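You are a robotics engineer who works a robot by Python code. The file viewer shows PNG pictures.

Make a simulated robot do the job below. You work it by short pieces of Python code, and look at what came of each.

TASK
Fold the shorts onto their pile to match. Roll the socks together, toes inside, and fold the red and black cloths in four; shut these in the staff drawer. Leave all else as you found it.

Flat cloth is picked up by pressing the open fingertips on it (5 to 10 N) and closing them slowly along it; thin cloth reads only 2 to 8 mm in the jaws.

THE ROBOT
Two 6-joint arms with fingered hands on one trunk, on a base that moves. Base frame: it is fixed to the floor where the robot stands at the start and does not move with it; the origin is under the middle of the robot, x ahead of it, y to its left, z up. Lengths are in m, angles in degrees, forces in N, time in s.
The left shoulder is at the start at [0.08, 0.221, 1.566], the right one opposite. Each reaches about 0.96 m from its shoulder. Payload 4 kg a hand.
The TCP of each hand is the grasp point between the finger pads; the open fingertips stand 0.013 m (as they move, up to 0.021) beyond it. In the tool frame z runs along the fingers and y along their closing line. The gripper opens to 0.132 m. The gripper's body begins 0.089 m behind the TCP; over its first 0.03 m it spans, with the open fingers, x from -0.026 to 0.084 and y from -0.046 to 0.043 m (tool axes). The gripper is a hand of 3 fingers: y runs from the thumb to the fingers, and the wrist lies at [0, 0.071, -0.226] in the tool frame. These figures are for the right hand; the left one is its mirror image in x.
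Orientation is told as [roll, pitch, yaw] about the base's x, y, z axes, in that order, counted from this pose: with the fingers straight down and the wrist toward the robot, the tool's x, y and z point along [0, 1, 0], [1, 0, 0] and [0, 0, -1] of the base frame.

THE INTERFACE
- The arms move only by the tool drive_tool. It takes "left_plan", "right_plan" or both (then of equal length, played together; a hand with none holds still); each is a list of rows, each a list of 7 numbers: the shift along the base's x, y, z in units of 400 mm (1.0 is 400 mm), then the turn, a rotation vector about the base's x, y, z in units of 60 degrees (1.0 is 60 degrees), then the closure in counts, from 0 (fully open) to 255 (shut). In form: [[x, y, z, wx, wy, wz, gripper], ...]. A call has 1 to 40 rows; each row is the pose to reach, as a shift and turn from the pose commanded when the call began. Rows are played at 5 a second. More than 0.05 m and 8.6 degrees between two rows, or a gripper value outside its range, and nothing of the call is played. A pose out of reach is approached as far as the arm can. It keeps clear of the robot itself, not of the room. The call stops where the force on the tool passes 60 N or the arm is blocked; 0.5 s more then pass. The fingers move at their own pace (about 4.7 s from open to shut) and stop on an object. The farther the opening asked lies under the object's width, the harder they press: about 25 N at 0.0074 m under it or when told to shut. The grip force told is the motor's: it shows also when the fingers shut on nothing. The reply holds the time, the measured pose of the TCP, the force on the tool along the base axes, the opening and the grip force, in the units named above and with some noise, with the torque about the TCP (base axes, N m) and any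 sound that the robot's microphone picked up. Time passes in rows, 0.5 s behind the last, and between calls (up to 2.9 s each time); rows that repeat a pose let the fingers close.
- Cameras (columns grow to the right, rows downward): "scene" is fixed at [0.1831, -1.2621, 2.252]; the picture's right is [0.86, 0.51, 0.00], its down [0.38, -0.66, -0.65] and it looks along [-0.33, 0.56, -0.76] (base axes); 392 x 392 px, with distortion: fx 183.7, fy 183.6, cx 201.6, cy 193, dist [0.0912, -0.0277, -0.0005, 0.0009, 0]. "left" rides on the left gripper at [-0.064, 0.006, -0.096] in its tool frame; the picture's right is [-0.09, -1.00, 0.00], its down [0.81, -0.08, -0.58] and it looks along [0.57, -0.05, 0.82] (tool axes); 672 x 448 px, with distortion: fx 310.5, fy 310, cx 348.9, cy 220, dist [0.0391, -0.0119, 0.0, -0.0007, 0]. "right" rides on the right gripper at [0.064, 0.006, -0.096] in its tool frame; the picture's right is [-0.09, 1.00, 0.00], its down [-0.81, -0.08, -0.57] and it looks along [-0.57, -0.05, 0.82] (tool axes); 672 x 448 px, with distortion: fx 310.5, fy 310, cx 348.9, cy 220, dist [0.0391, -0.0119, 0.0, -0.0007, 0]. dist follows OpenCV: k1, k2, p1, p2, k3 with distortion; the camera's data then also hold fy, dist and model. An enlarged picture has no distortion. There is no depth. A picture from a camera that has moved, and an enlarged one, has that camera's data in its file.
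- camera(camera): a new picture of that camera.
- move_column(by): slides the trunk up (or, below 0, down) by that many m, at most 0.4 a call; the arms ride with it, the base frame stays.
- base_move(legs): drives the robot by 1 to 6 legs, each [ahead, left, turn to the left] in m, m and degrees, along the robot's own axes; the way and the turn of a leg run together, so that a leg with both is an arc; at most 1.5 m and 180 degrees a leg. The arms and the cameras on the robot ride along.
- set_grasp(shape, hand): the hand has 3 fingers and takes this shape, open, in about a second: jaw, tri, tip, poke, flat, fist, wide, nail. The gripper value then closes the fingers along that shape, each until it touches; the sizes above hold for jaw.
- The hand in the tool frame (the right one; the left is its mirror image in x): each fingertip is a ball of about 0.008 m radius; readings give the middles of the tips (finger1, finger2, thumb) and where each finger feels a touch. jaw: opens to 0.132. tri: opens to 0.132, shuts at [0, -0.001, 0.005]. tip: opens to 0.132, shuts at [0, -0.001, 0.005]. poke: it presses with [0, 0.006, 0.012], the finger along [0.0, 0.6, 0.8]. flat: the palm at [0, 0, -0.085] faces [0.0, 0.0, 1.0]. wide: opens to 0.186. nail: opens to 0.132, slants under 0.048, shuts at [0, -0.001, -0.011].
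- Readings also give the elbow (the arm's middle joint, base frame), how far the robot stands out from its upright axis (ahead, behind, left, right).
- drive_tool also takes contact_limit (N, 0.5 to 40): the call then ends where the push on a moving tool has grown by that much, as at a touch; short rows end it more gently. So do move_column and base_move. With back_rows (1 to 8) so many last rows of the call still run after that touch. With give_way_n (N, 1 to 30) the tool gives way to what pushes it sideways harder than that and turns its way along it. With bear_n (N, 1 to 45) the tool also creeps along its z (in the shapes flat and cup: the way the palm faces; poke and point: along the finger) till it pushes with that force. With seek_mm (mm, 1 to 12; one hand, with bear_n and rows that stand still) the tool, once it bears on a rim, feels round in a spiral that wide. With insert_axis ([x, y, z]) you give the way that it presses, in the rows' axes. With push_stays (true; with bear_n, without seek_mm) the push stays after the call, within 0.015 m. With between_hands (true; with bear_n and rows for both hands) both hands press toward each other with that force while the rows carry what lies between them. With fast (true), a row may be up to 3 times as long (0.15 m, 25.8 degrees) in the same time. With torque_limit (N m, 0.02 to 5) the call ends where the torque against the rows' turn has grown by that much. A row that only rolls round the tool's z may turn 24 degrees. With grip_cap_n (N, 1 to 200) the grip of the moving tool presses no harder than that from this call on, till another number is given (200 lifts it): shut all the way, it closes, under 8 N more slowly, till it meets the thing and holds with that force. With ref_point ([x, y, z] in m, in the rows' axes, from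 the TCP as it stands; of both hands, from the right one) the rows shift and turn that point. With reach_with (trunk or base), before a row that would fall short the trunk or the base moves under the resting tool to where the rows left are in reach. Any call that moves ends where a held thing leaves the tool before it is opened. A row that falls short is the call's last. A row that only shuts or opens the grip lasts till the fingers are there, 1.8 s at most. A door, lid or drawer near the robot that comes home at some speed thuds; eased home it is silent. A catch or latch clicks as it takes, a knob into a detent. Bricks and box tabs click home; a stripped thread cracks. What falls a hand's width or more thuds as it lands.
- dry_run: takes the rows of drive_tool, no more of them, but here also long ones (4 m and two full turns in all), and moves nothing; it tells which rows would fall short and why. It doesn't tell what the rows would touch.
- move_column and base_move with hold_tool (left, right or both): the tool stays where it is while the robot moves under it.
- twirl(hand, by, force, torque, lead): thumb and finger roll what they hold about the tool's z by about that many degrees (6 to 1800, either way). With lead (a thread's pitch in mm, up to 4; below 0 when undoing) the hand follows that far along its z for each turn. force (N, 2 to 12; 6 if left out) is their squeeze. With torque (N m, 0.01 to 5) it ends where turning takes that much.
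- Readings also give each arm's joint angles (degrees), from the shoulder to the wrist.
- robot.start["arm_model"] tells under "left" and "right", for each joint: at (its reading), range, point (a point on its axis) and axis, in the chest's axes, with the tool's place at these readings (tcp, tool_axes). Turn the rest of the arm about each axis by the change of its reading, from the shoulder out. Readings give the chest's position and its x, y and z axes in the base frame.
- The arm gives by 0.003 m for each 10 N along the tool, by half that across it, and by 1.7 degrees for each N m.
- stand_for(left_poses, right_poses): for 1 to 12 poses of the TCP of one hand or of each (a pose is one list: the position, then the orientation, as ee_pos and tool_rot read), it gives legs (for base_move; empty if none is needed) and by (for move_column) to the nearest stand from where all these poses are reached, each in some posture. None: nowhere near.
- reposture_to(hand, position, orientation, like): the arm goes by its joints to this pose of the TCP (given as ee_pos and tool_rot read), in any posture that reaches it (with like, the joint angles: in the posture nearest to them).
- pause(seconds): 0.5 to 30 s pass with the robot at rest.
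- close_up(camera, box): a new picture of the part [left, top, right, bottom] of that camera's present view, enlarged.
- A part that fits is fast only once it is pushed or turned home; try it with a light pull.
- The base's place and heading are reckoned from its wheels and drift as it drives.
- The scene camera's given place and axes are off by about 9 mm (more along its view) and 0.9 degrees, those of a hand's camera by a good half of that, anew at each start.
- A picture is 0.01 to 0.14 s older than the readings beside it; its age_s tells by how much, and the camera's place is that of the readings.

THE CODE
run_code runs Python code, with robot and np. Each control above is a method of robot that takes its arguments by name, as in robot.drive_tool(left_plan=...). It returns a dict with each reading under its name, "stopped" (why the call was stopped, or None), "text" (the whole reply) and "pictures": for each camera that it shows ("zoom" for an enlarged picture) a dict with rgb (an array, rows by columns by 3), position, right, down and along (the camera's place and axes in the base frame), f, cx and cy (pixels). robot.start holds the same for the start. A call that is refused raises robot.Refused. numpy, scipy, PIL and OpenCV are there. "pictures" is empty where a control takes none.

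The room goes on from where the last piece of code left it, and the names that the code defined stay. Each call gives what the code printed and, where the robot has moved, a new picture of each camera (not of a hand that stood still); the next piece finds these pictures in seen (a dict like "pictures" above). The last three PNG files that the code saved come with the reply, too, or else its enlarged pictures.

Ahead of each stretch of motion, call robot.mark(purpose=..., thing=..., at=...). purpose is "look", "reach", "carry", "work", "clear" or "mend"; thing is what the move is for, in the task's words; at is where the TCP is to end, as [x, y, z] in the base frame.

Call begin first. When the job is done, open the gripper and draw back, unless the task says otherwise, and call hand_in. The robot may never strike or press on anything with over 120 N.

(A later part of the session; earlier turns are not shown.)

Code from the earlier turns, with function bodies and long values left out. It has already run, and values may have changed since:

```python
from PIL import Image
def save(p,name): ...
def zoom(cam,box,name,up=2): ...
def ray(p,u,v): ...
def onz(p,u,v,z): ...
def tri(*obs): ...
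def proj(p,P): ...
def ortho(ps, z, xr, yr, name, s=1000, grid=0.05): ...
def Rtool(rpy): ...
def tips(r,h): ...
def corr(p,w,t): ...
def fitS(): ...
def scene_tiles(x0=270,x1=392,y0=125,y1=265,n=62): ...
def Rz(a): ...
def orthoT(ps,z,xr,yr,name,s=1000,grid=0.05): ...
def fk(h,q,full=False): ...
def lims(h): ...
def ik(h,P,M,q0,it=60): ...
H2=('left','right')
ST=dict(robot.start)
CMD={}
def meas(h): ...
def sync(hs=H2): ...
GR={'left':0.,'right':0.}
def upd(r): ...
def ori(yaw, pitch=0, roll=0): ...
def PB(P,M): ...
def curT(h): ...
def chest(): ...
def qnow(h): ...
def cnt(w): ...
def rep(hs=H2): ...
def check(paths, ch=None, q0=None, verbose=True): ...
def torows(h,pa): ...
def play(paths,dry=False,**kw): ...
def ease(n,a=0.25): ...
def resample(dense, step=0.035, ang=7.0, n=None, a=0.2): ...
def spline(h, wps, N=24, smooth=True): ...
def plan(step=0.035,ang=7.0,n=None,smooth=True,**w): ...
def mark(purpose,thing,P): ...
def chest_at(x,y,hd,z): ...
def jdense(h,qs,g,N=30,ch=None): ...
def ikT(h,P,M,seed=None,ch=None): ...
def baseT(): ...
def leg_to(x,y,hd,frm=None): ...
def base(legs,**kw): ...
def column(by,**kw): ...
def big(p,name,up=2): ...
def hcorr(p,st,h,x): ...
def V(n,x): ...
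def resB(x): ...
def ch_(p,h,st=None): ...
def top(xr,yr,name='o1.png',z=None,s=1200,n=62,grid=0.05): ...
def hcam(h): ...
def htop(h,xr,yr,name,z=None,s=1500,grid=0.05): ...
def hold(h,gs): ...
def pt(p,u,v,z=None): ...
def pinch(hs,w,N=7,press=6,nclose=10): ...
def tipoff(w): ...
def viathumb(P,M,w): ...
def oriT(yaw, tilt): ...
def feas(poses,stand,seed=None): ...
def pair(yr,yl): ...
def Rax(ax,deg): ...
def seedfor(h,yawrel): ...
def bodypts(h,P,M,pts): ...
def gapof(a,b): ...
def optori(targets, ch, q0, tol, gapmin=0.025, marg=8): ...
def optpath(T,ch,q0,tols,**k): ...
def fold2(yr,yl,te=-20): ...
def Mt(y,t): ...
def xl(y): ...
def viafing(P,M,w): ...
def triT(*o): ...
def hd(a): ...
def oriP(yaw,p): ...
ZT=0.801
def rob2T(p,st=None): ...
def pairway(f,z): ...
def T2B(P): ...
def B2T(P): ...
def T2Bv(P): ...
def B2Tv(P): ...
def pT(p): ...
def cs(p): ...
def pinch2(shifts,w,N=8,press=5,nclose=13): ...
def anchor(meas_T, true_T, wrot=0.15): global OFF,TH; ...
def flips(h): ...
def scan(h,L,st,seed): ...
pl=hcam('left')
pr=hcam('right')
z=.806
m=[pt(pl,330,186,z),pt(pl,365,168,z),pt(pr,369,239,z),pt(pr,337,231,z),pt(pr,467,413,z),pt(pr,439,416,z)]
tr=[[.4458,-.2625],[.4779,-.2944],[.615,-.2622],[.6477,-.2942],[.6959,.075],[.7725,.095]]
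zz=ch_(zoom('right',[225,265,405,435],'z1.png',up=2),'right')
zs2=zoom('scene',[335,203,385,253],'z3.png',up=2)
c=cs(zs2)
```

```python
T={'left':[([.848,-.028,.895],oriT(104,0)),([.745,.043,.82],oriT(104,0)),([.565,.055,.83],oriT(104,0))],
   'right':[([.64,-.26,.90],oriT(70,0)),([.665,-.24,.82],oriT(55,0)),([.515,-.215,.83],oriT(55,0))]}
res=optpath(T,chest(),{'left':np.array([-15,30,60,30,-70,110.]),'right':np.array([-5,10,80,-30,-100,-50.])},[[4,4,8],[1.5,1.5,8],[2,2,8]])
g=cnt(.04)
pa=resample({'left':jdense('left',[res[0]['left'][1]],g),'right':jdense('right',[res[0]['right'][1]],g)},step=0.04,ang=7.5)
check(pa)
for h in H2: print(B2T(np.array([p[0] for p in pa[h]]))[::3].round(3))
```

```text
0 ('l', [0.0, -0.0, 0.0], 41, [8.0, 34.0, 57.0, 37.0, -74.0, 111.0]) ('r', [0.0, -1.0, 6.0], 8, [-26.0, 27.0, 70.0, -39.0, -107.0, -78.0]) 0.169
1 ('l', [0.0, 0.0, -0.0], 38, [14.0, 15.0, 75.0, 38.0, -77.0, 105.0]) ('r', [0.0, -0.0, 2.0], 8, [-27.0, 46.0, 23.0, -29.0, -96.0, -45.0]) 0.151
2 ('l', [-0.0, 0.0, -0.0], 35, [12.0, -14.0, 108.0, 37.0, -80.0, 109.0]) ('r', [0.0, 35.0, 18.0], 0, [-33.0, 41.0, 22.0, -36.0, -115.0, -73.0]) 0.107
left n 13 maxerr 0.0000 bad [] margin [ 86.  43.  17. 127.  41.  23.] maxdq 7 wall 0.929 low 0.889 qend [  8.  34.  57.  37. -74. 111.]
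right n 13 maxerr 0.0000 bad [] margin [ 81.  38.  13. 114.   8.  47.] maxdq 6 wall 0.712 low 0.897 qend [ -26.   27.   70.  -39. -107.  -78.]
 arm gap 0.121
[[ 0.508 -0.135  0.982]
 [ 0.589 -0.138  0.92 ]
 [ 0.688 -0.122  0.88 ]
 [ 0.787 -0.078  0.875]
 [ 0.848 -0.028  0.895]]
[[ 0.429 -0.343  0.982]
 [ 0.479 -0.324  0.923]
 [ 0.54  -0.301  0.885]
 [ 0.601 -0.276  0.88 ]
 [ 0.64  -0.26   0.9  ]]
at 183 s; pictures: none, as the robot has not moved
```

```python
mark('work','shorts',[.845,-.028,.856])
pa=plan(left=[([.72,-.075,.95],oriT(110,12),g),([.85,-.028,.905],oriT(104,0),g)],right=[([.56,-.285,.95],oriT(139,12),cnt(.045)),([.664,-.240,.87],oriT(139,0),cnt(.045))],step=0.04)
check(pa);r=play(pa)
pa=plan(left=[([.848,-.028,.875],oriT(104,0),g),([.838,-.026,.853],oriT(104,0),g)],step=0.006)
r=play(pa,contact_limit=5);rep()
zs2=zoom('scene',[335,203,385,253],'z3.png',up=2)
```

```text
left n 12 maxerr 0.0000 bad [] margin [ 89.  43.  15. 123.  37.  25.] maxdq 10 wall 0.931 low 0.928 qend [  8.  35.  58.  37. -76. 112.]
right n 12 maxerr 0.0000 bad [] margin [ 80.  39.  12. 115.  40.  38.] maxdq 9 wall 0.717 low 0.893 qend [ -27.   20.   76.  -31.  -69. -128.]
 arm gap 0.145
STOP stopped in row 11 (left hand): the force on the tool changed by as much as was asked; the commanded pose now lies on the row's line, as far along as the tool got
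t 189.8 stopped: stopped in row 11 (left hand): the force on the tool changed by as much as was asked; the commanded pose now lies on the row's line, as far along as the tool got base [0.1242, 0.0244, -4.4] chest z 1.4408
  left T [ 0.8423 -0.0268  0.8597] rot [0.0, 0.0, 119.3] F [-0.8, 0.4, 2.6] open 0.0395 gf 0.0 q [  7.9  32.9  53.6  37.8 -70.8 108. ]
  right T [ 0.6641 -0.2396  0.8697] rot [0.0, 0.0, 154.5] F [-0.2, -0.8, -0.3] open 0.0443 gf 0.1 q [ -26.9   18.8   77.3  -30.7  -69.6 -128. ]
at 190 s; pictures: scene, right, left, z3.png
```

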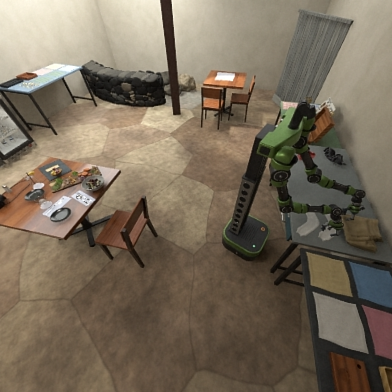

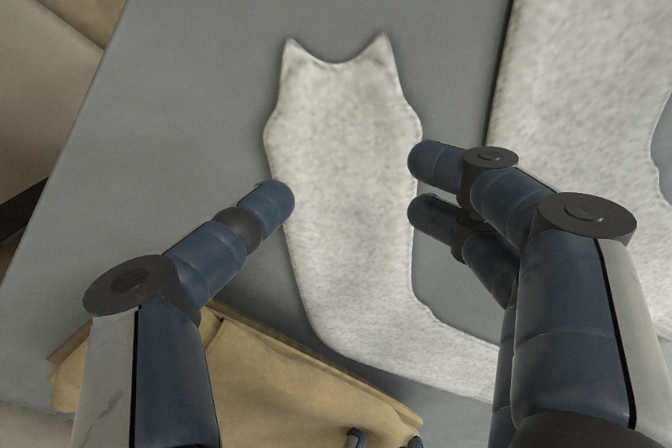

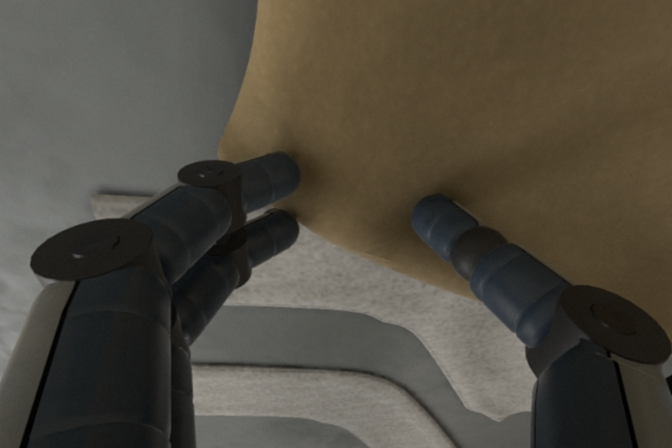

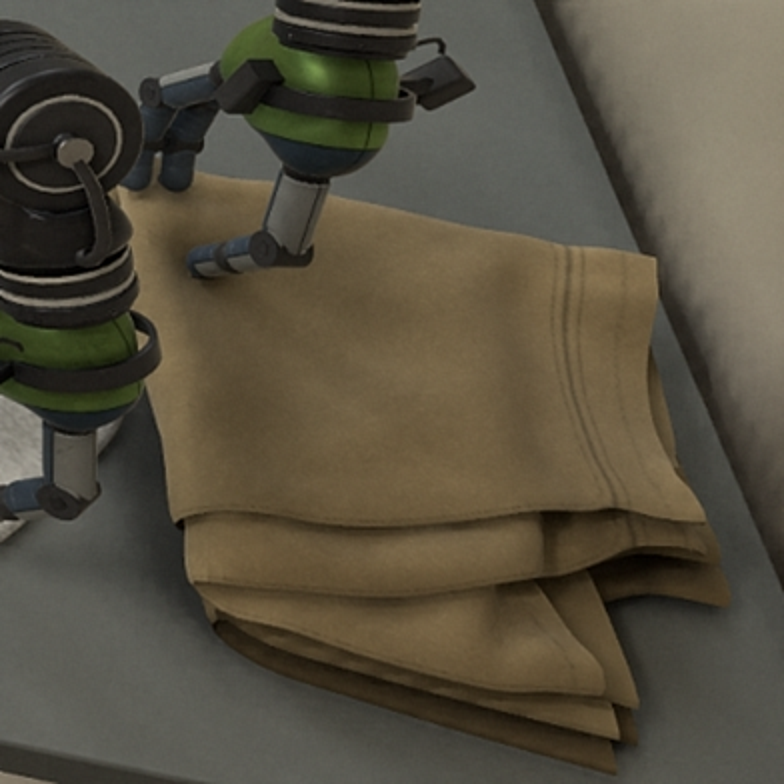

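```python
pr=hcam('right');print('toe widest',pt(pr,263,137,.805),pt(pr,421,125,.805),'spikes',pt(pr,288,38,.806),pt(pr,386,33,.806),'notch',pt(pr,337,62,.806))
a=(pt(pr,263,137,.805)+pt(pr,421,125,.805))/2
Pr=np.array([a[0],a[1],.824])+hd(48)*.008;print(Pr)
mark('reach','socks',Pr)
Pl,Ml=curT('left')
pa=plan(left=[(Pl+[-.012,0,.03],oriT(104,0),g),([.775,.025,.885],oriT(104,0),g),([.745,.041,.824],oriT(104,0),g)],right=[(Pr+[0,0,.035],oriT(139,0),cnt(.045)),(Pr+[0,0,.02],oriT(139,0),cnt(.045)),(Pr,oriT(139,0),cnt(.045))],step=0.025)
check(pa);r=play(pa);rep()
zs2=zoom('scene',[315,195,385,253],'z3.png',up=2)
```

```text
toe widest [ 0.6963 -0.2753  0.805 ] [ 0.6314 -0.2169  0.805 ] spikes [ 0.6485 -0.2937  0.806 ] [ 0.6158 -0.2623  0.806 ] notch [ 0.6401 -0.2707  0.806 ]
[ 0.66920304 -0.24015484  0.824     ]
left n 9 maxerr 0.0000 bad [] margin [ 93.  80.  53. 126.  32.  59.] maxdq 7 wall 0.922 low 0.847 qend [ 14.  14.  76.  38. -77. 106.]
right n 9 maxerr 0.0001 bad [] margin [ 80.  86.  64. 131.  46.  44.] maxdq 2 wall 0.722 low 0.847 qend [ -27.   21.   66.  -33.  -62. -123.]
 arm gap 0.174
t 192.8 stopped: None base [0.1241, 0.0244, -4.4] chest z 1.4408
  left T [0.7445 0.0409 0.8238] rot [0.1, 0.1, 119.3] F [0.1, 0.0, 0.5] open 0.0392 gf 0.3 q [ 13.6  13.6  77.   38.2 -77.6 106. ]
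  right T [ 0.6687 -0.2395  0.824 ] rot [0.0, 0.0, 154.5] F [0.0, 0.1, 0.5] open 0.0443 gf 0.1 q [ -26.8   20.3   67.5  -32.6  -62.4 -123.3]
at 193 s; pictures: scene, right, left, z3.png
```

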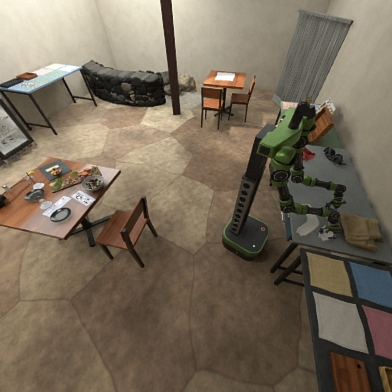

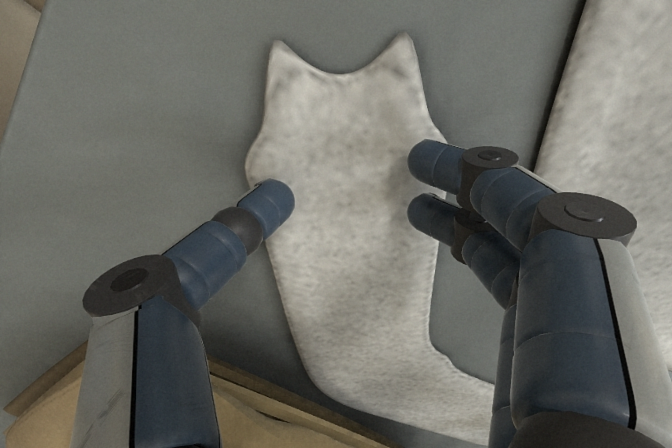

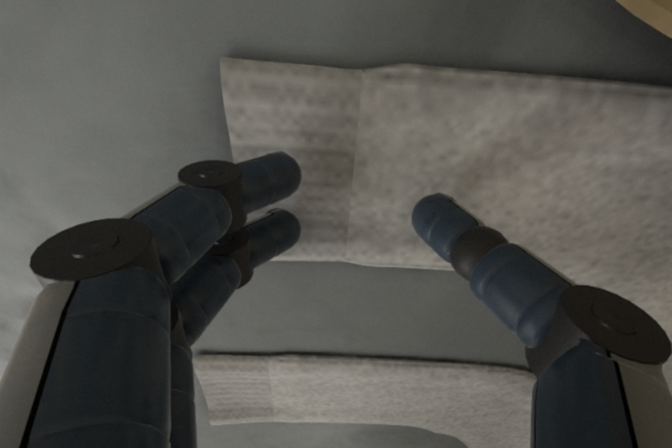

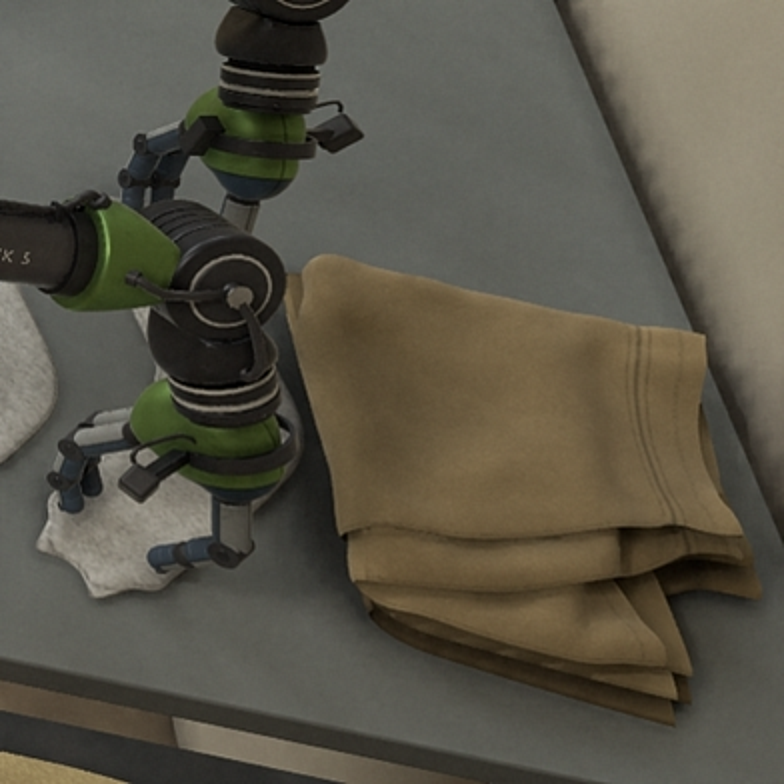

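```python
def pinch2(shifts,N=7,press=5,nclose=12):
    pa={}
    for h,sft in shifts.items():
        P,M=CMD[h];d=T2Bv(sft);g=GR[h]
        pa[h]=[(P,M,g)]*press+[(P+d*f,M,g+(255-g)*f) for f in np.linspace(0,1,nclose+1)[1:]]+[(P+d+T2Bv([0,0,0]),M,255)]*2
    r=play(pa,bear_n=N);rep(list(shifts));print([r[h+'_fingertips'] for h in shifts]);return r
mark('work','socks',Pr)
r=pinch2({'left':-hd(104)*.019,'right':[0,0,0]},N=7)
```

```text
t 196.8 stopped: None base [0.1241, 0.0244, -4.4] chest z 1.4409
  left T [0.7494 0.0231 0.8132] rot [-0.1, 0.1, 119.3] F [-2.0, 2.0, 7.6] open 0.0096 gf 25.2 q [ 11.5  15.3  72.7  38.2 -74.2 106.1]
  right T [ 0.6685 -0.2393  0.8122] rot [-0.2, 0.1, 154.6] F [0.4, 0.0, 7.5] open 0.011 gf 25.5 q [ -26.8   20.8   64.5  -33.2  -60.2 -121.8]
[[[-0.0127, 0.006, 0.0022], [0.0114, 0.0071, 0.0026], [-0.0001, -0.0047, -0.0015]], [[0.0116, 0.007, 0.0025], [-0.0119, 0.0074, 0.0023], [-0.0003, -0.0067, 0.0]]]
at 197 s; pictures: scene, right, left
```

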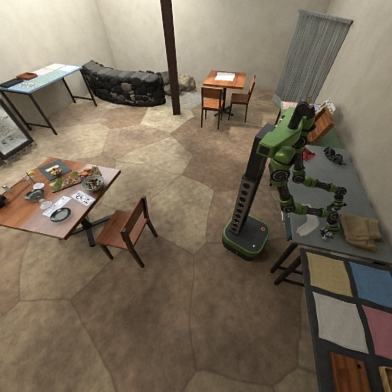

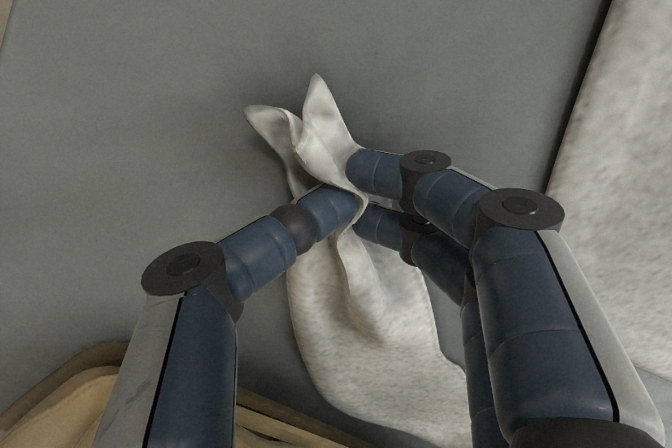

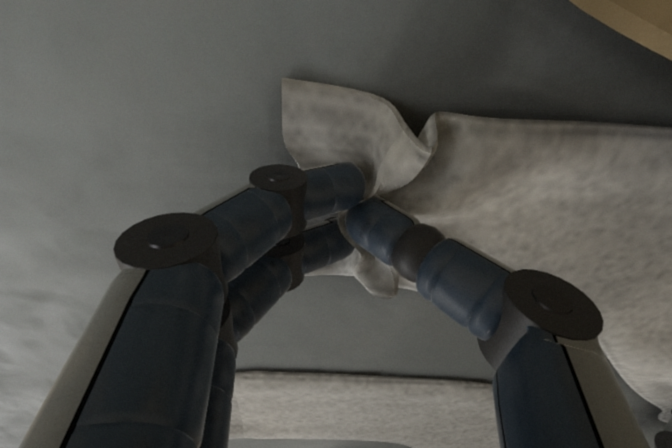

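```python
Pl,Ml=curT('left');Pr,Mr=curT('right');Ml=oriT(104,0);Mr=oriT(139,0)
El=np.array([.5695,.059,.823]);Er=np.array([.525,-.2096,.823])
mark('carry','socks',Er)
def via(P,E,f,z): Q=P+(E-P)*f;Q[2]=z;return Q
way=[(.12,.865),(.42,.905),(.75,.868),(1,.823)]
pa=plan(left=[(via(Pl,El,f,z),Ml,255) for f,z in way],right=[(via(Pr,Er,f,z),Mr,255) for f,z in way],step=0.018)
check(pa);r=play(pa);rep()
zs2=zoom('scene',[290,195,350,250],'z3.png',up=2)
```

```text
left n 18 maxerr 0.0000 bad [] margin [ 94.  53.  40. 126.  26.  55.] maxdq 4 wall 0.829 low 0.842 qend [ 13. -13. 106.  38. -79. 108.]
right n 18 maxerr 0.0000 bad [] margin [ 73.  65.  51. 130.  37.  42.] maxdq 4 wall 0.721 low 0.842 qend [ -34.   -1.   95.  -34.  -71. -120.]
 arm gap 0.164
t 200.9 stopped: None base [0.1242, 0.0244, -4.4] chest z 1.4408
  left T [0.5689 0.0577 0.8208] rot [0.1, 0.0, 119.8] F [0.1, 0.7, 1.4] open 0.0088 gf 25.1 q [ 13.1 -13.6 106.5  37.7 -78.9 108.3]
  right T [ 0.5247 -0.2107  0.8201] rot [0.0, 0.0, 154.5] F [0.4, 0.1, 0.5] open 0.0098 gf 24.9 q [ -33.9   -1.7   94.9  -33.9  -70.9 -120.1]
at 201 s; pictures: scene, right, left, z3.png
```

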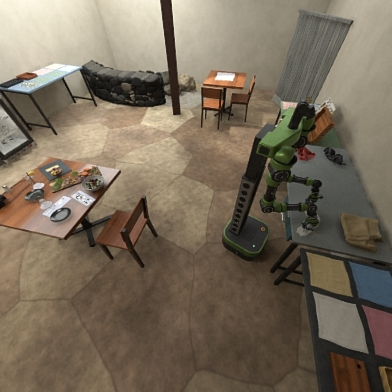

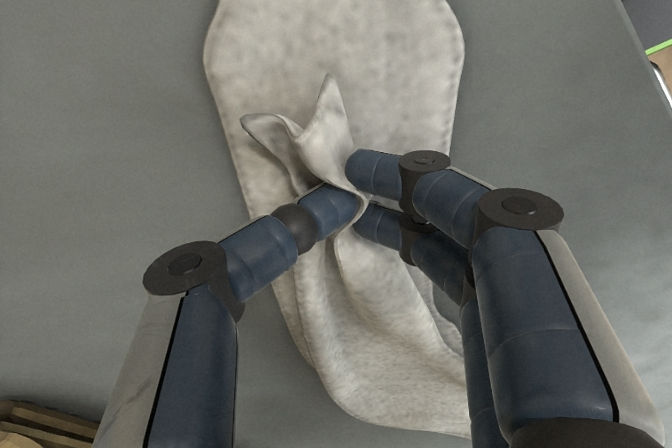

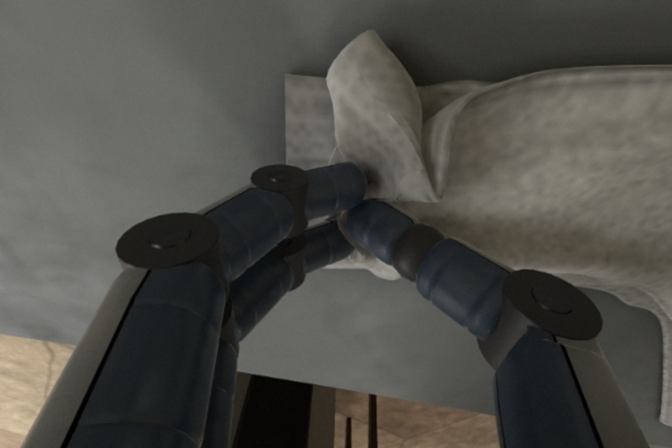

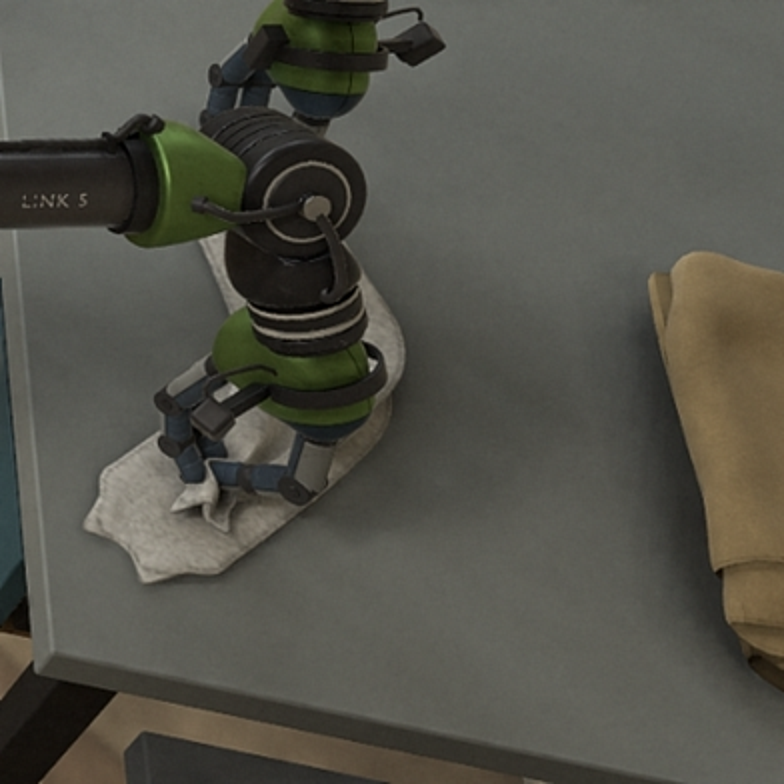

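```python
def unpinch(sp,N=2.5,press=3,n=11):
    pa={}
    for h,(sft,w_) in sp.items():
        P,M=CMD[h];d=T2Bv(sft);g0=cnt(ST[h+'_opening']);g1=cnt(w_)
        pa[h]=[(P,M,255)]*press+[(P+d*f,M,g0+(g1-g0)*f) for f in np.linspace(0,1,n+1)[1:]]+[(P+d,M,g1)]
    r=play(pa,bear_n=N);rep(list(sp));return r
mark('clear','socks',Er)
r=unpinch({'left':(hd(104)*.02,.048),'right':([0,0,0],.052)})
```

```text
t 204.6 stopped: None base [0.1242, 0.0244, -4.4] chest z 1.4408
  left T [0.5641 0.0766 0.8204] rot [0.1, 0.2, 119.8] F [0.5, -0.3, 2.5] open 0.0485 gf 0.1 q [ 16.9 -14.6 107.2  38.7 -81.  105. ]
  right T [ 0.5243 -0.2111  0.8172] rot [0.0, 0.2, 154.5] F [0.8, -0.4, 2.1] open 0.0532 gf 0.0 q [ -34.    -1.7   94.4  -34.1  -70.4 -119.7]
at 205 s; pictures: scene, right, left
```

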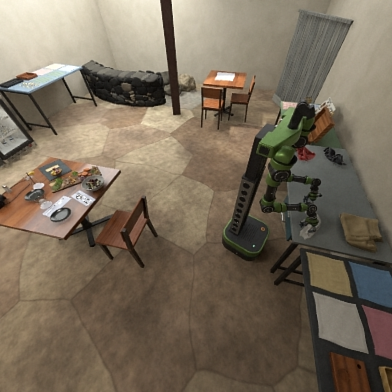

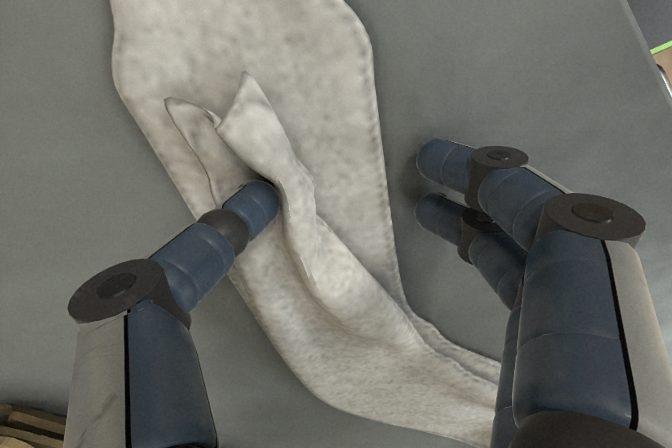

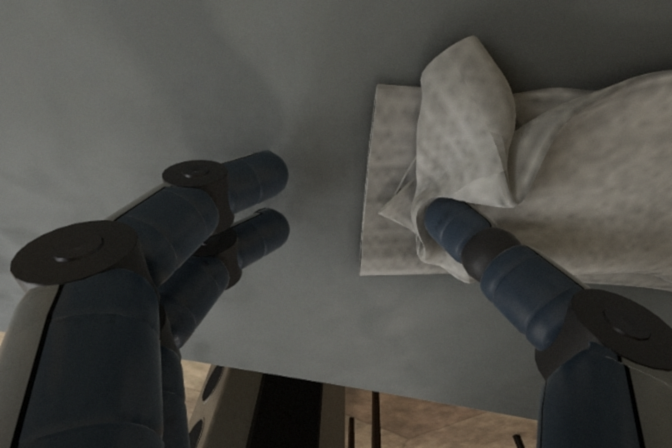

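```python
Pl,Ml=curT('left');Pr,Mr=curT('right')
mark('clear','socks',[.40,-.36,.93])
pa=plan(left=[(Pl+[0,0,.02],oriT(104,0),GR['left']),(Pl+[0.005,-.02,.05],oriT(104,-10),cnt(.04))],right=[(Pr+[0,0,.05],oriT(139,0),GR['right']),([.42,-.36,.93],oriT(139,10),cnt(.045))],step=0.03)
check(pa);r=play(pa);rep()
zs2=zoom('scene',[293,197,343,247],'z3.png',up=3)
orthoT(cs(zs2),.808,(0.40,0.75),(-0.36,0.16),'o1.png',2000)
```

```text
left n 10 maxerr 0.0000 bad [] margin [ 90.  52.  34. 126.  27.  52.] maxdq 3 wall 0.654 low 0.848 qend [  6. -10. 113.  26. -88. 120.]
right n 10 maxerr 0.0000 bad [] margin [ 73.  44.  18. 129.  37.  27.] maxdq 5 wall 0.577 low 0.854 qend [ -11.  -22.  129.  -27.  -64. -145.]
 arm gap 0.181
t 207.6 stopped: None base [0.1241, 0.0244, -4.4] chest z 1.4408
  left T [0.5689 0.0576 0.8698] rot [0.2, -10.0, 119.4] F [-0.2, 1.7, -0.3] open 0.0409 gf 0.0 q [  6.2 -10.6 113.5  26.3 -88.2 120.3]
  right T [ 0.4201 -0.3595  0.9287] rot [0.2, 9.7, 154.5] F [1.1, 0.2, 0.1] open 0.0444 gf 0.1 q [ -11.5  -22.5  128.8  -27.3  -64.3 -145. ]
at 208 s; pictures: scene, right, left, z3.png, o1.png
```

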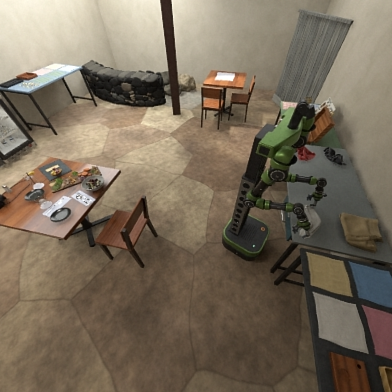

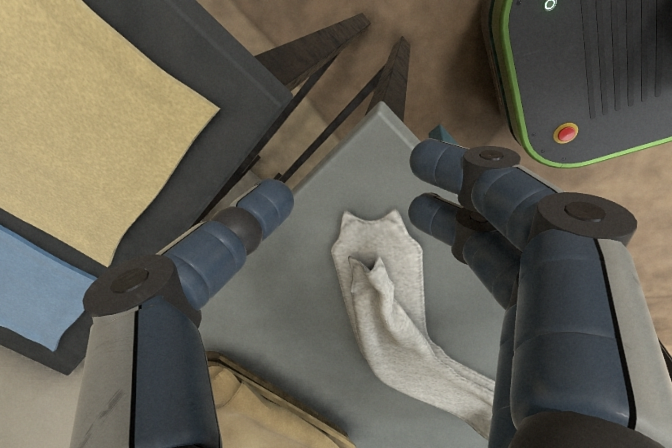

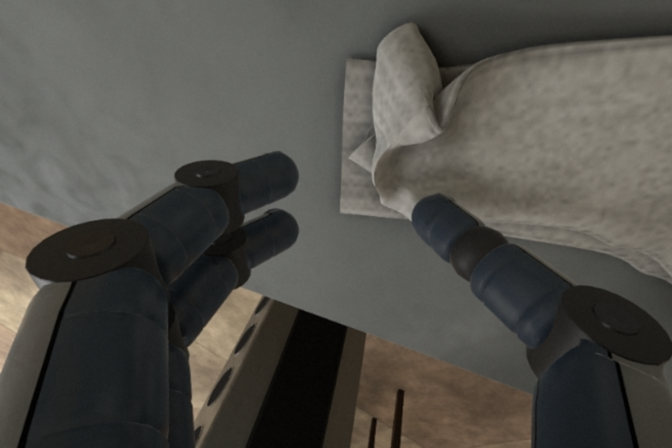

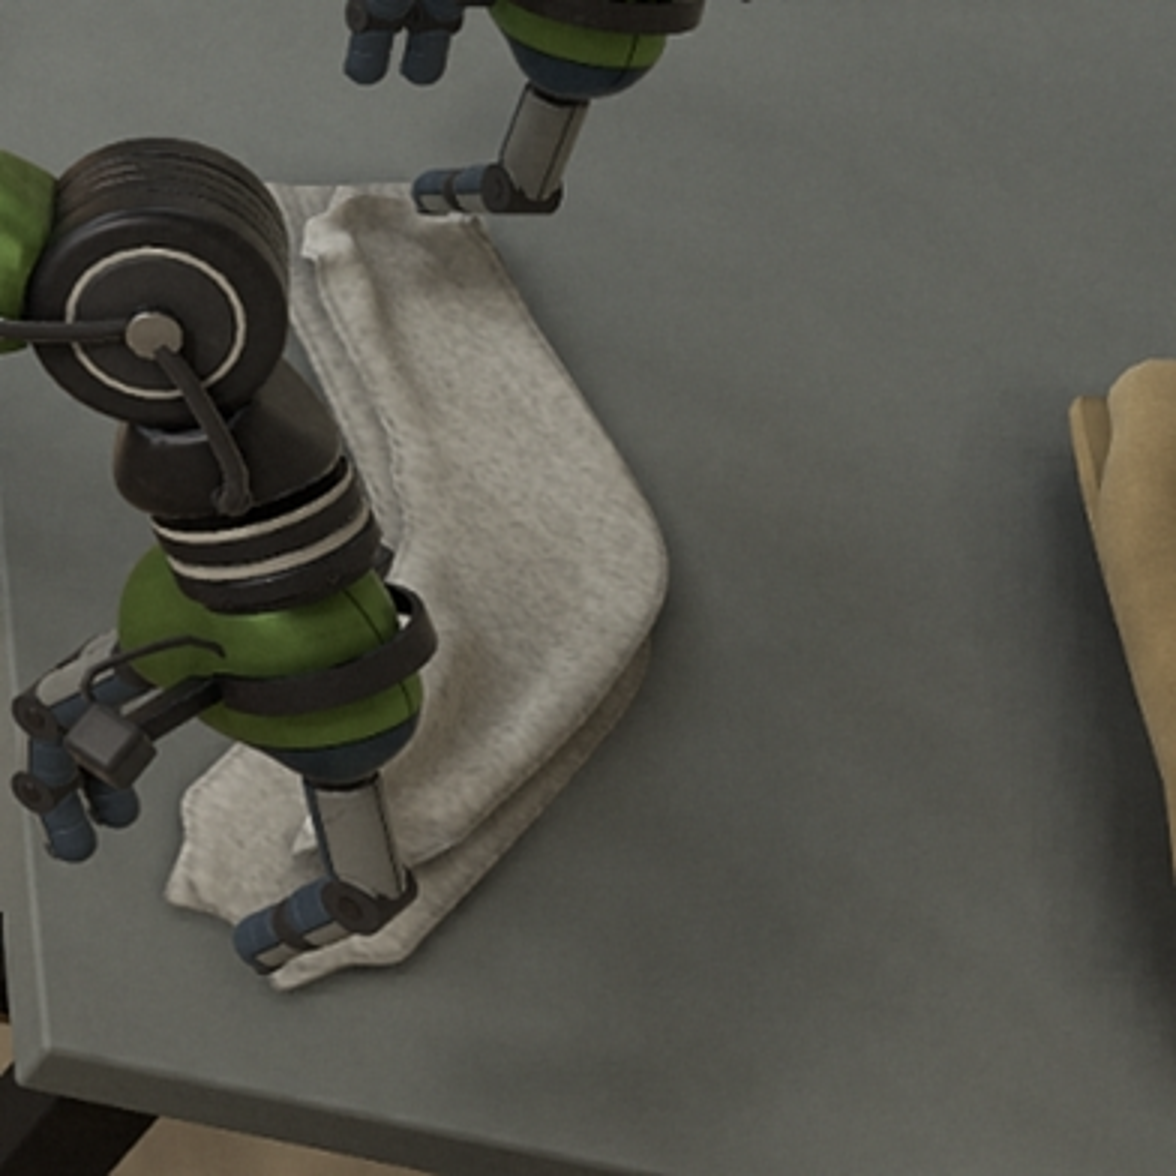

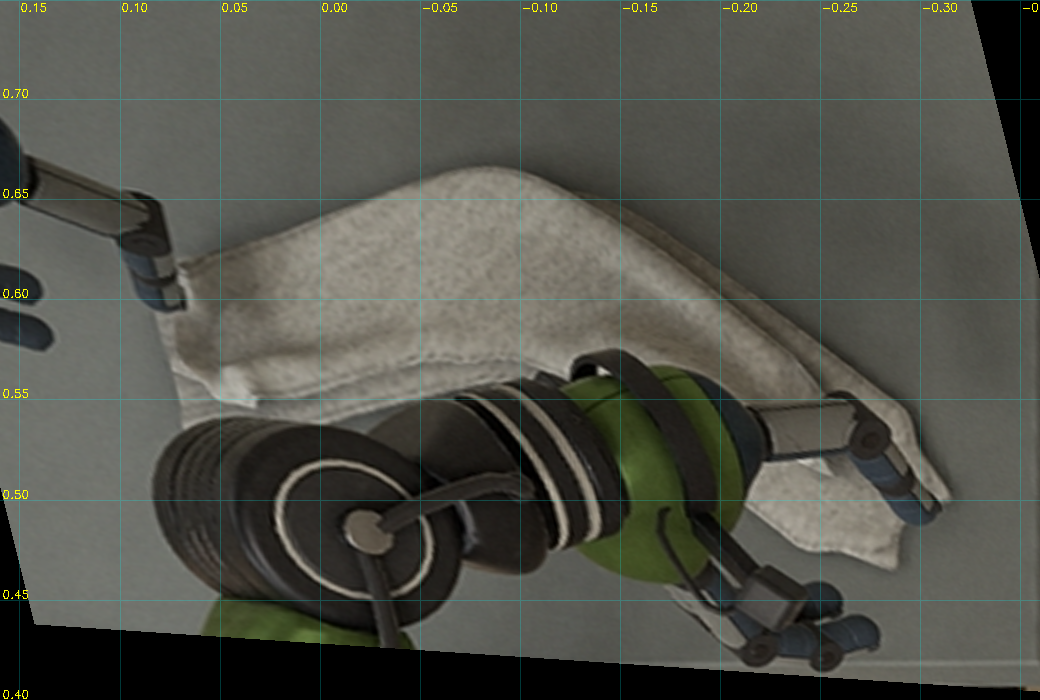

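```python
zz=ch_(zoom('left',[300,0,540,240],'z1.png',up=2),'left')
zz2=ch_(zoom('right',[290,195,500,405],'z2.png',up=2),'right')
orthoT(zz2,.806,(0.44,0.70),(-0.33,-0.05),'o1.png',3000,0.02)
```

```text
at 208 s; pictures: z1.png, z2.png, o1.png
```

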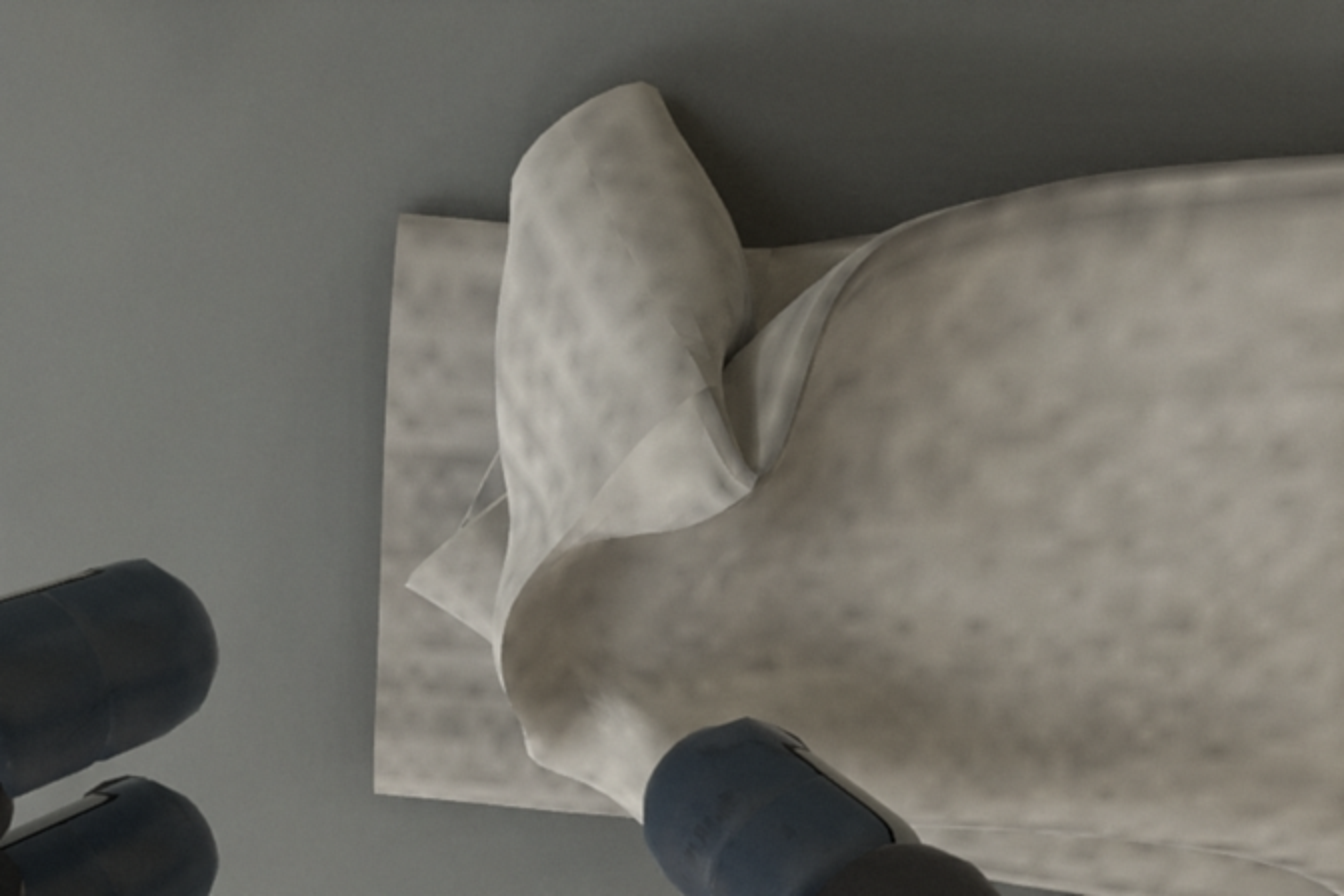

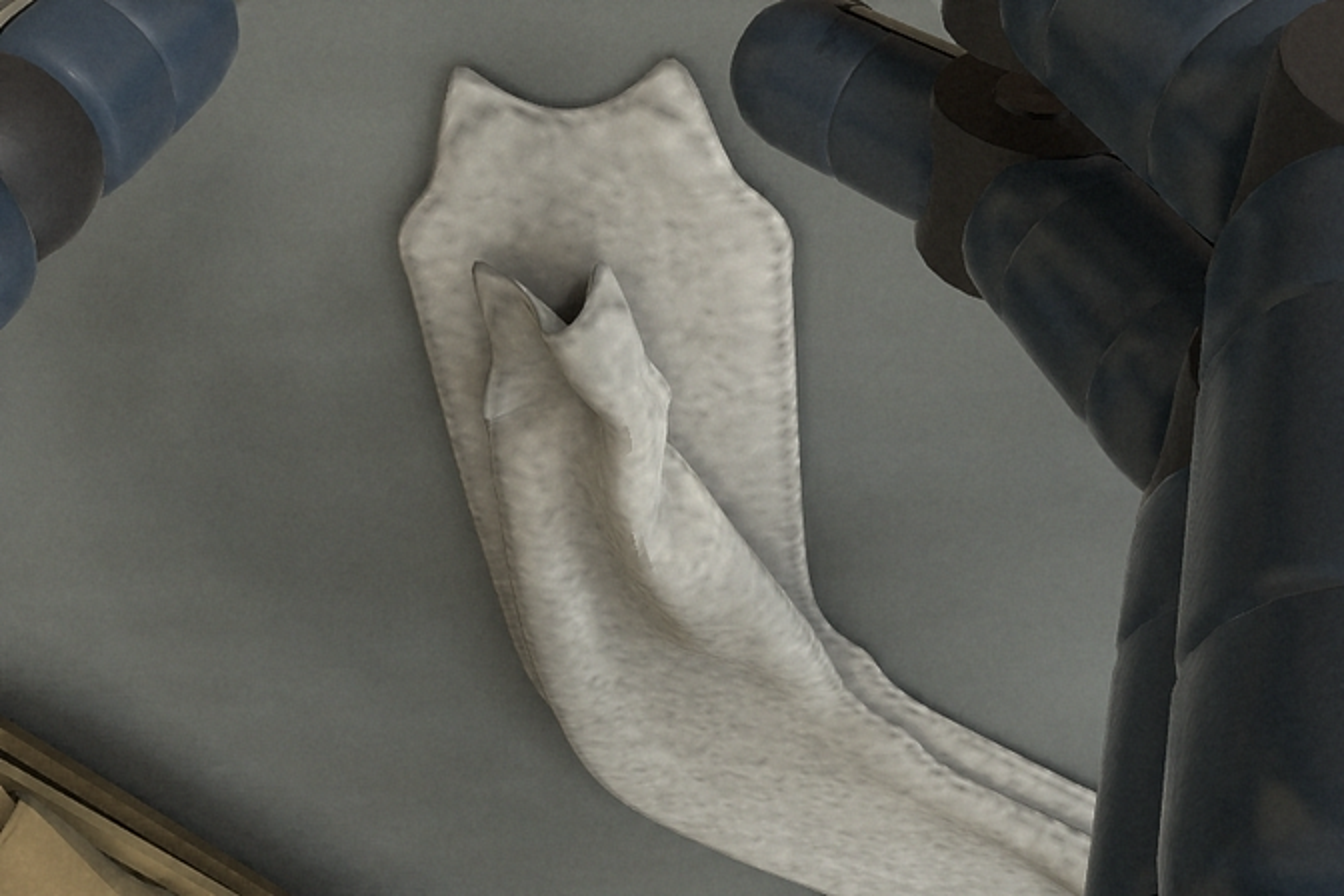

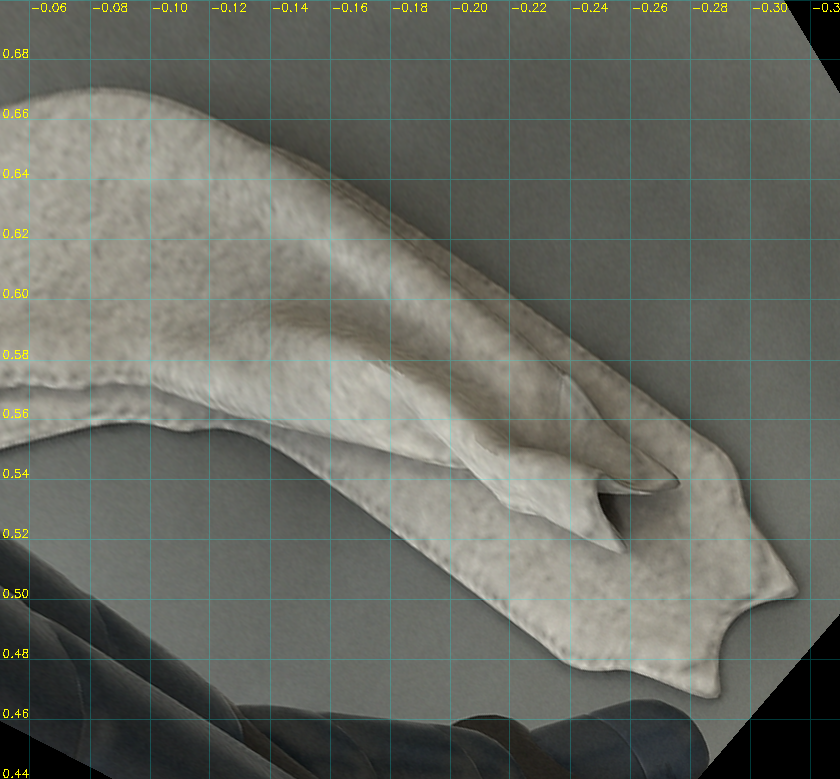

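```python
N0=np.array([.493,-.294,0]);a0=53
P0=N0+hd(a0)*.0365+[0,0,.835];g=cnt(.04)
mark('reach','socks',P0)
pa=plan(left=[([.56,-.10,.91],oriT(80,-3),g),(P0+[0.003,0.01,.04],oriT(56,0),g),(P0,oriT(a0,0),g)],
        right=[([.36,-.45,.935],oriT(139,5),GR['right']),([.33,-.50,.935],Rax(hd(139),-12)@oriT(139,0),GR['right']),(None,None,None)],step=0.035)
check(pa);r=play(pa);rep()
print((Rax(hd(139),-12)@oriT(139,0))[:,2])
```

```text
left n 13 maxerr 0.0000 bad [] margin [ 76.  56.  33. 125.  23.  51.] maxdq 6 wall 0.654 low 0.858 qend [-31.  15.  77.  39. -82. 102.]
right n 13 maxerr 0.0797 bad [5, 6, 7, 8, 9, 10, 11, 12] margin [ 67.  42.  16. 139.  39.   0.] maxdq 7 wall 0.461 low 0.945 qend [  40.  -14.  126.   21.  -76. -172.]
 arm gap 0.225
t 209.4 stopped: None base [0.1241, 0.0244, -4.4] chest z 1.4408
  left T [ 0.5589 -0.1083  0.9085] rot [0.2, -3.2, 94.1] F [-0.3, 1.3, -0.6] open 0.0409 gf 0.2 q [-1.450e+01  1.000e-01  1.083e+02  3.350e+01 -9.190e+01  1.192e+02]
  right T [ 0.3647 -0.4419  0.9332] rot [-0.2, 5.3, 153.9] F [0.5, -0.3, -0.1] open 0.0444 gf 0.1 q [  14.6  -23.2  131.4   -5.5  -63.1 -172.4]
[ 0.13640234  0.15691294 -0.9781476 ]
at 209 s; pictures: scene, right, left
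```

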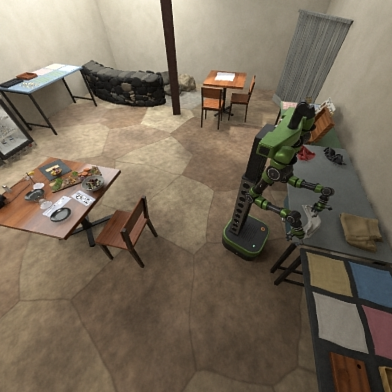

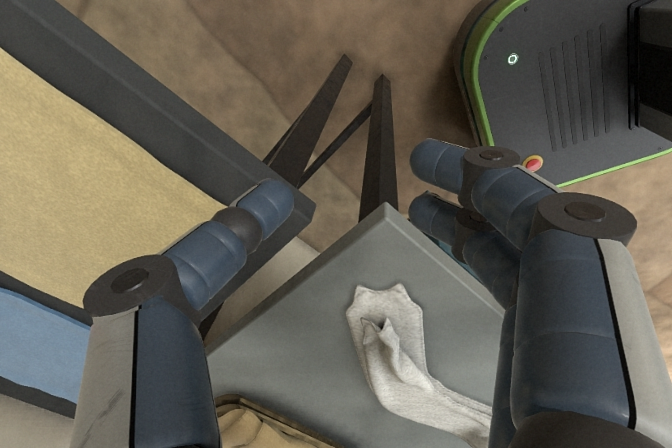

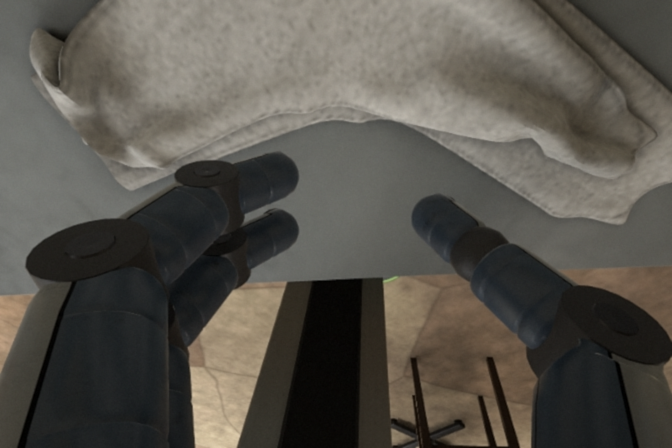

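```python
def ok(paths,gapmin=0.005):
    c,C=chest();bp={}
    for h in H2:
        pa_=paths.get(h) or [(CMD[h][0],CMD[h][1],0)]*len(next(iter(paths.values())));q=qnow(h);bp[h]=[];worst=0;mg=1e9;L=lims(h)
        for P,M,_ in pa_:
            q,e=ik(h,C.T@(P-c),C.T@M,q);worst=max(worst,e);mg=min(mg,np.minimum(q-L[:,0],L[:,1]-q).min())
            bp[h].append(bodypts(h,P,M,fk(h,q,True)[2]@C.T+c))
        if h in paths: assert worst<1.5e-3 and mg>1.0,(h,worst,mg,q.round())
        wall=max(B2T(p)[0]+r for b in bp[h] for p,r in b);assert wall<1.143,(h,'wall',wall)
    gp=min(gapof(a,b) for a,b in zip(bp['left'],bp['right']));assert gp>gapmin,('gap',gp)
def go(paths,**kw):
    ok(paths);return play(paths,**kw)
GR['left']=g
pa=plan(left=[(P0+[0.003,0.01,.04],oriT(56,0),g),(P0,oriT(a0,0),g)],
        right=[([.345,-.475,.935],oriT(128,2),GR['right']),([.33,-.50,.935],Rax(hd(122),-10)@oriT(122,0),GR['right'])],step=0.035)
r=go(pa);rep()
```

```text
Traceback (most recent call last):
  File "code95", line 17, in <module>
    r=go(pa);rep()
  File "code95", line 13, in go
    ok(paths);return play(paths,**kw)
    ~~^^^^^^^
  File "code95", line 9, in ok
    if h in paths: assert worst<1.5e-3 and mg>1.0,(h,worst,mg,q.round())
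                          ^^^^^^^^^^^^^^^^^^^^^^^
AssertionError: ('right', np.float64(0.0004216789801317848), np.float64(0.0), array([  34.,  -18.,  128.,    5.,  -70., -172.]))
at 209 s; pictures: none, as the robot has not moved
```

```python
def ok(paths,gapmin=0.005):
    c,C=chest();bp={}
    for h in H2:
        pa_=paths.get(h) or [(CMD[h][0],CMD[h][1],0)]*len(next(iter(paths.values())));q=qnow(h);bp[h]=[];worst=0;mg=[];L=lims(h)
        for P,M,_ in pa_:
            q,e=ik(h,C.T@(P-c),C.T@M,q);worst=max(worst,e);mg.append(np.minimum(q-L[:,0],L[:,1]-q).min())
            bp[h].append(bodypts(h,P,M,fk(h,q,True)[2]@C.T+c))
        if h in paths: assert worst<1.5e-3 and min(mg[1:] or mg)>0.8,(h,worst,np.round(mg),q.round())
        wall=max(B2T(p)[0]+r for b in bp[h] for p,r in b);assert wall<1.143,(h,'wall',wall)
    gp=min(gapof(a,b) for a,b in zip(bp['left'],bp['right']));assert gp>gapmin,('gap',gp)
pa=plan(left=[(P0+[0.003,0.01,.04],oriT(56,0),g),(P0,oriT(a0,0),g)],
        right=[([.35,-.47,.935],oriT(120,2),GR['right']),([.335,-.50,.935],Rax(hd(108),-10)@oriT(108,0),GR['right'])],step=0.035)
r=go(pa);rep()
```

```text
t 212.4 stopped: None base [0.1241, 0.0244, -4.4] chest z 1.4408
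  left T [ 0.5149 -0.2646  0.8348] rot [-0.2, 0.2, 68.2] F [-0.4, 0.9, 0.6] open 0.0409 gf 0.0 q [-31.2  14.1  78.   39.1 -82.5 101.8]
  right T [ 0.335  -0.5001  0.9348] rot [-9.7, 0.1, 123.7] F [0.5, 0.0, 0.1] open 0.0444 gf 0.1 q [  29.   -18.5  129.1   -8.1  -70.2 -153.6]
at 212 s; pictures: scene, right, left
```

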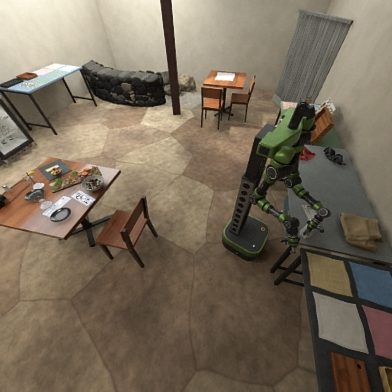

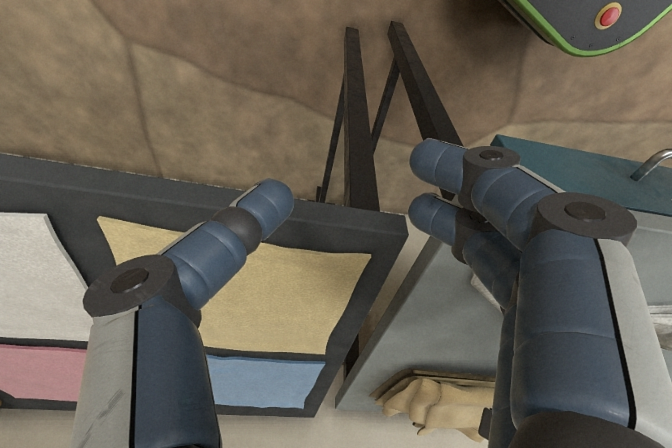

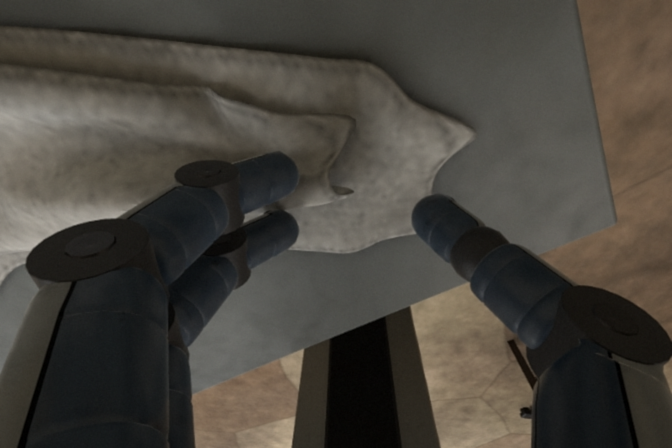

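```python
print(curT('left'), curT('right'))
z=zoom('scene',[293,197,343,247],'z1.png',1)
```

```text
(array([ 0.51496625, -0.2648498 ,  0.835     ]), array([[-0.79863551,  0.60181502,  0.        ],
       [ 0.60181502,  0.79863551,  0.        ],
       [ 0.        ,  0.        , -1.        ]])) (array([ 0.335, -0.5  ,  0.935]), array([[-9.36607831e-01, -3.09016994e-01,  1.65149231e-01],
       [-3.04322332e-01,  9.51056516e-01,  5.36602379e-02],
       [-1.73648178e-01,  1.53900584e-17, -9.84807753e-01]]))
at 212 s; pictures: z1.png
```

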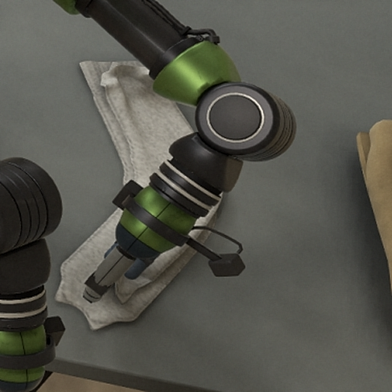

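```python
pl=hcam('left');pr=hcam('right')
Image.fromarray(pl['rgb'].astype(np.uint8)).resize((1344,896),Image.BICUBIC).save('a.png')
Image.fromarray(pr['rgb'].astype(np.uint8)).resize((1344,896),Image.BICUBIC).save('b.png')
print(tips(ST,'left'), [B2T(t) for t in tips(ST,'left')])
```

```text
[[ 0.6045318  -0.08154968  0.83014455]
 [ 0.58169283 -0.07241844  0.8291587 ]
 [ 0.57151494 -0.12962323  0.83109848]] [array([ 0.54185341, -0.24959623,  0.83014455]), array([ 0.52226908, -0.23471498,  0.8291587 ]), array([ 0.49723114, -0.28714664,  0.83109848])]
at 212 s; pictures: a.png, b.png
```

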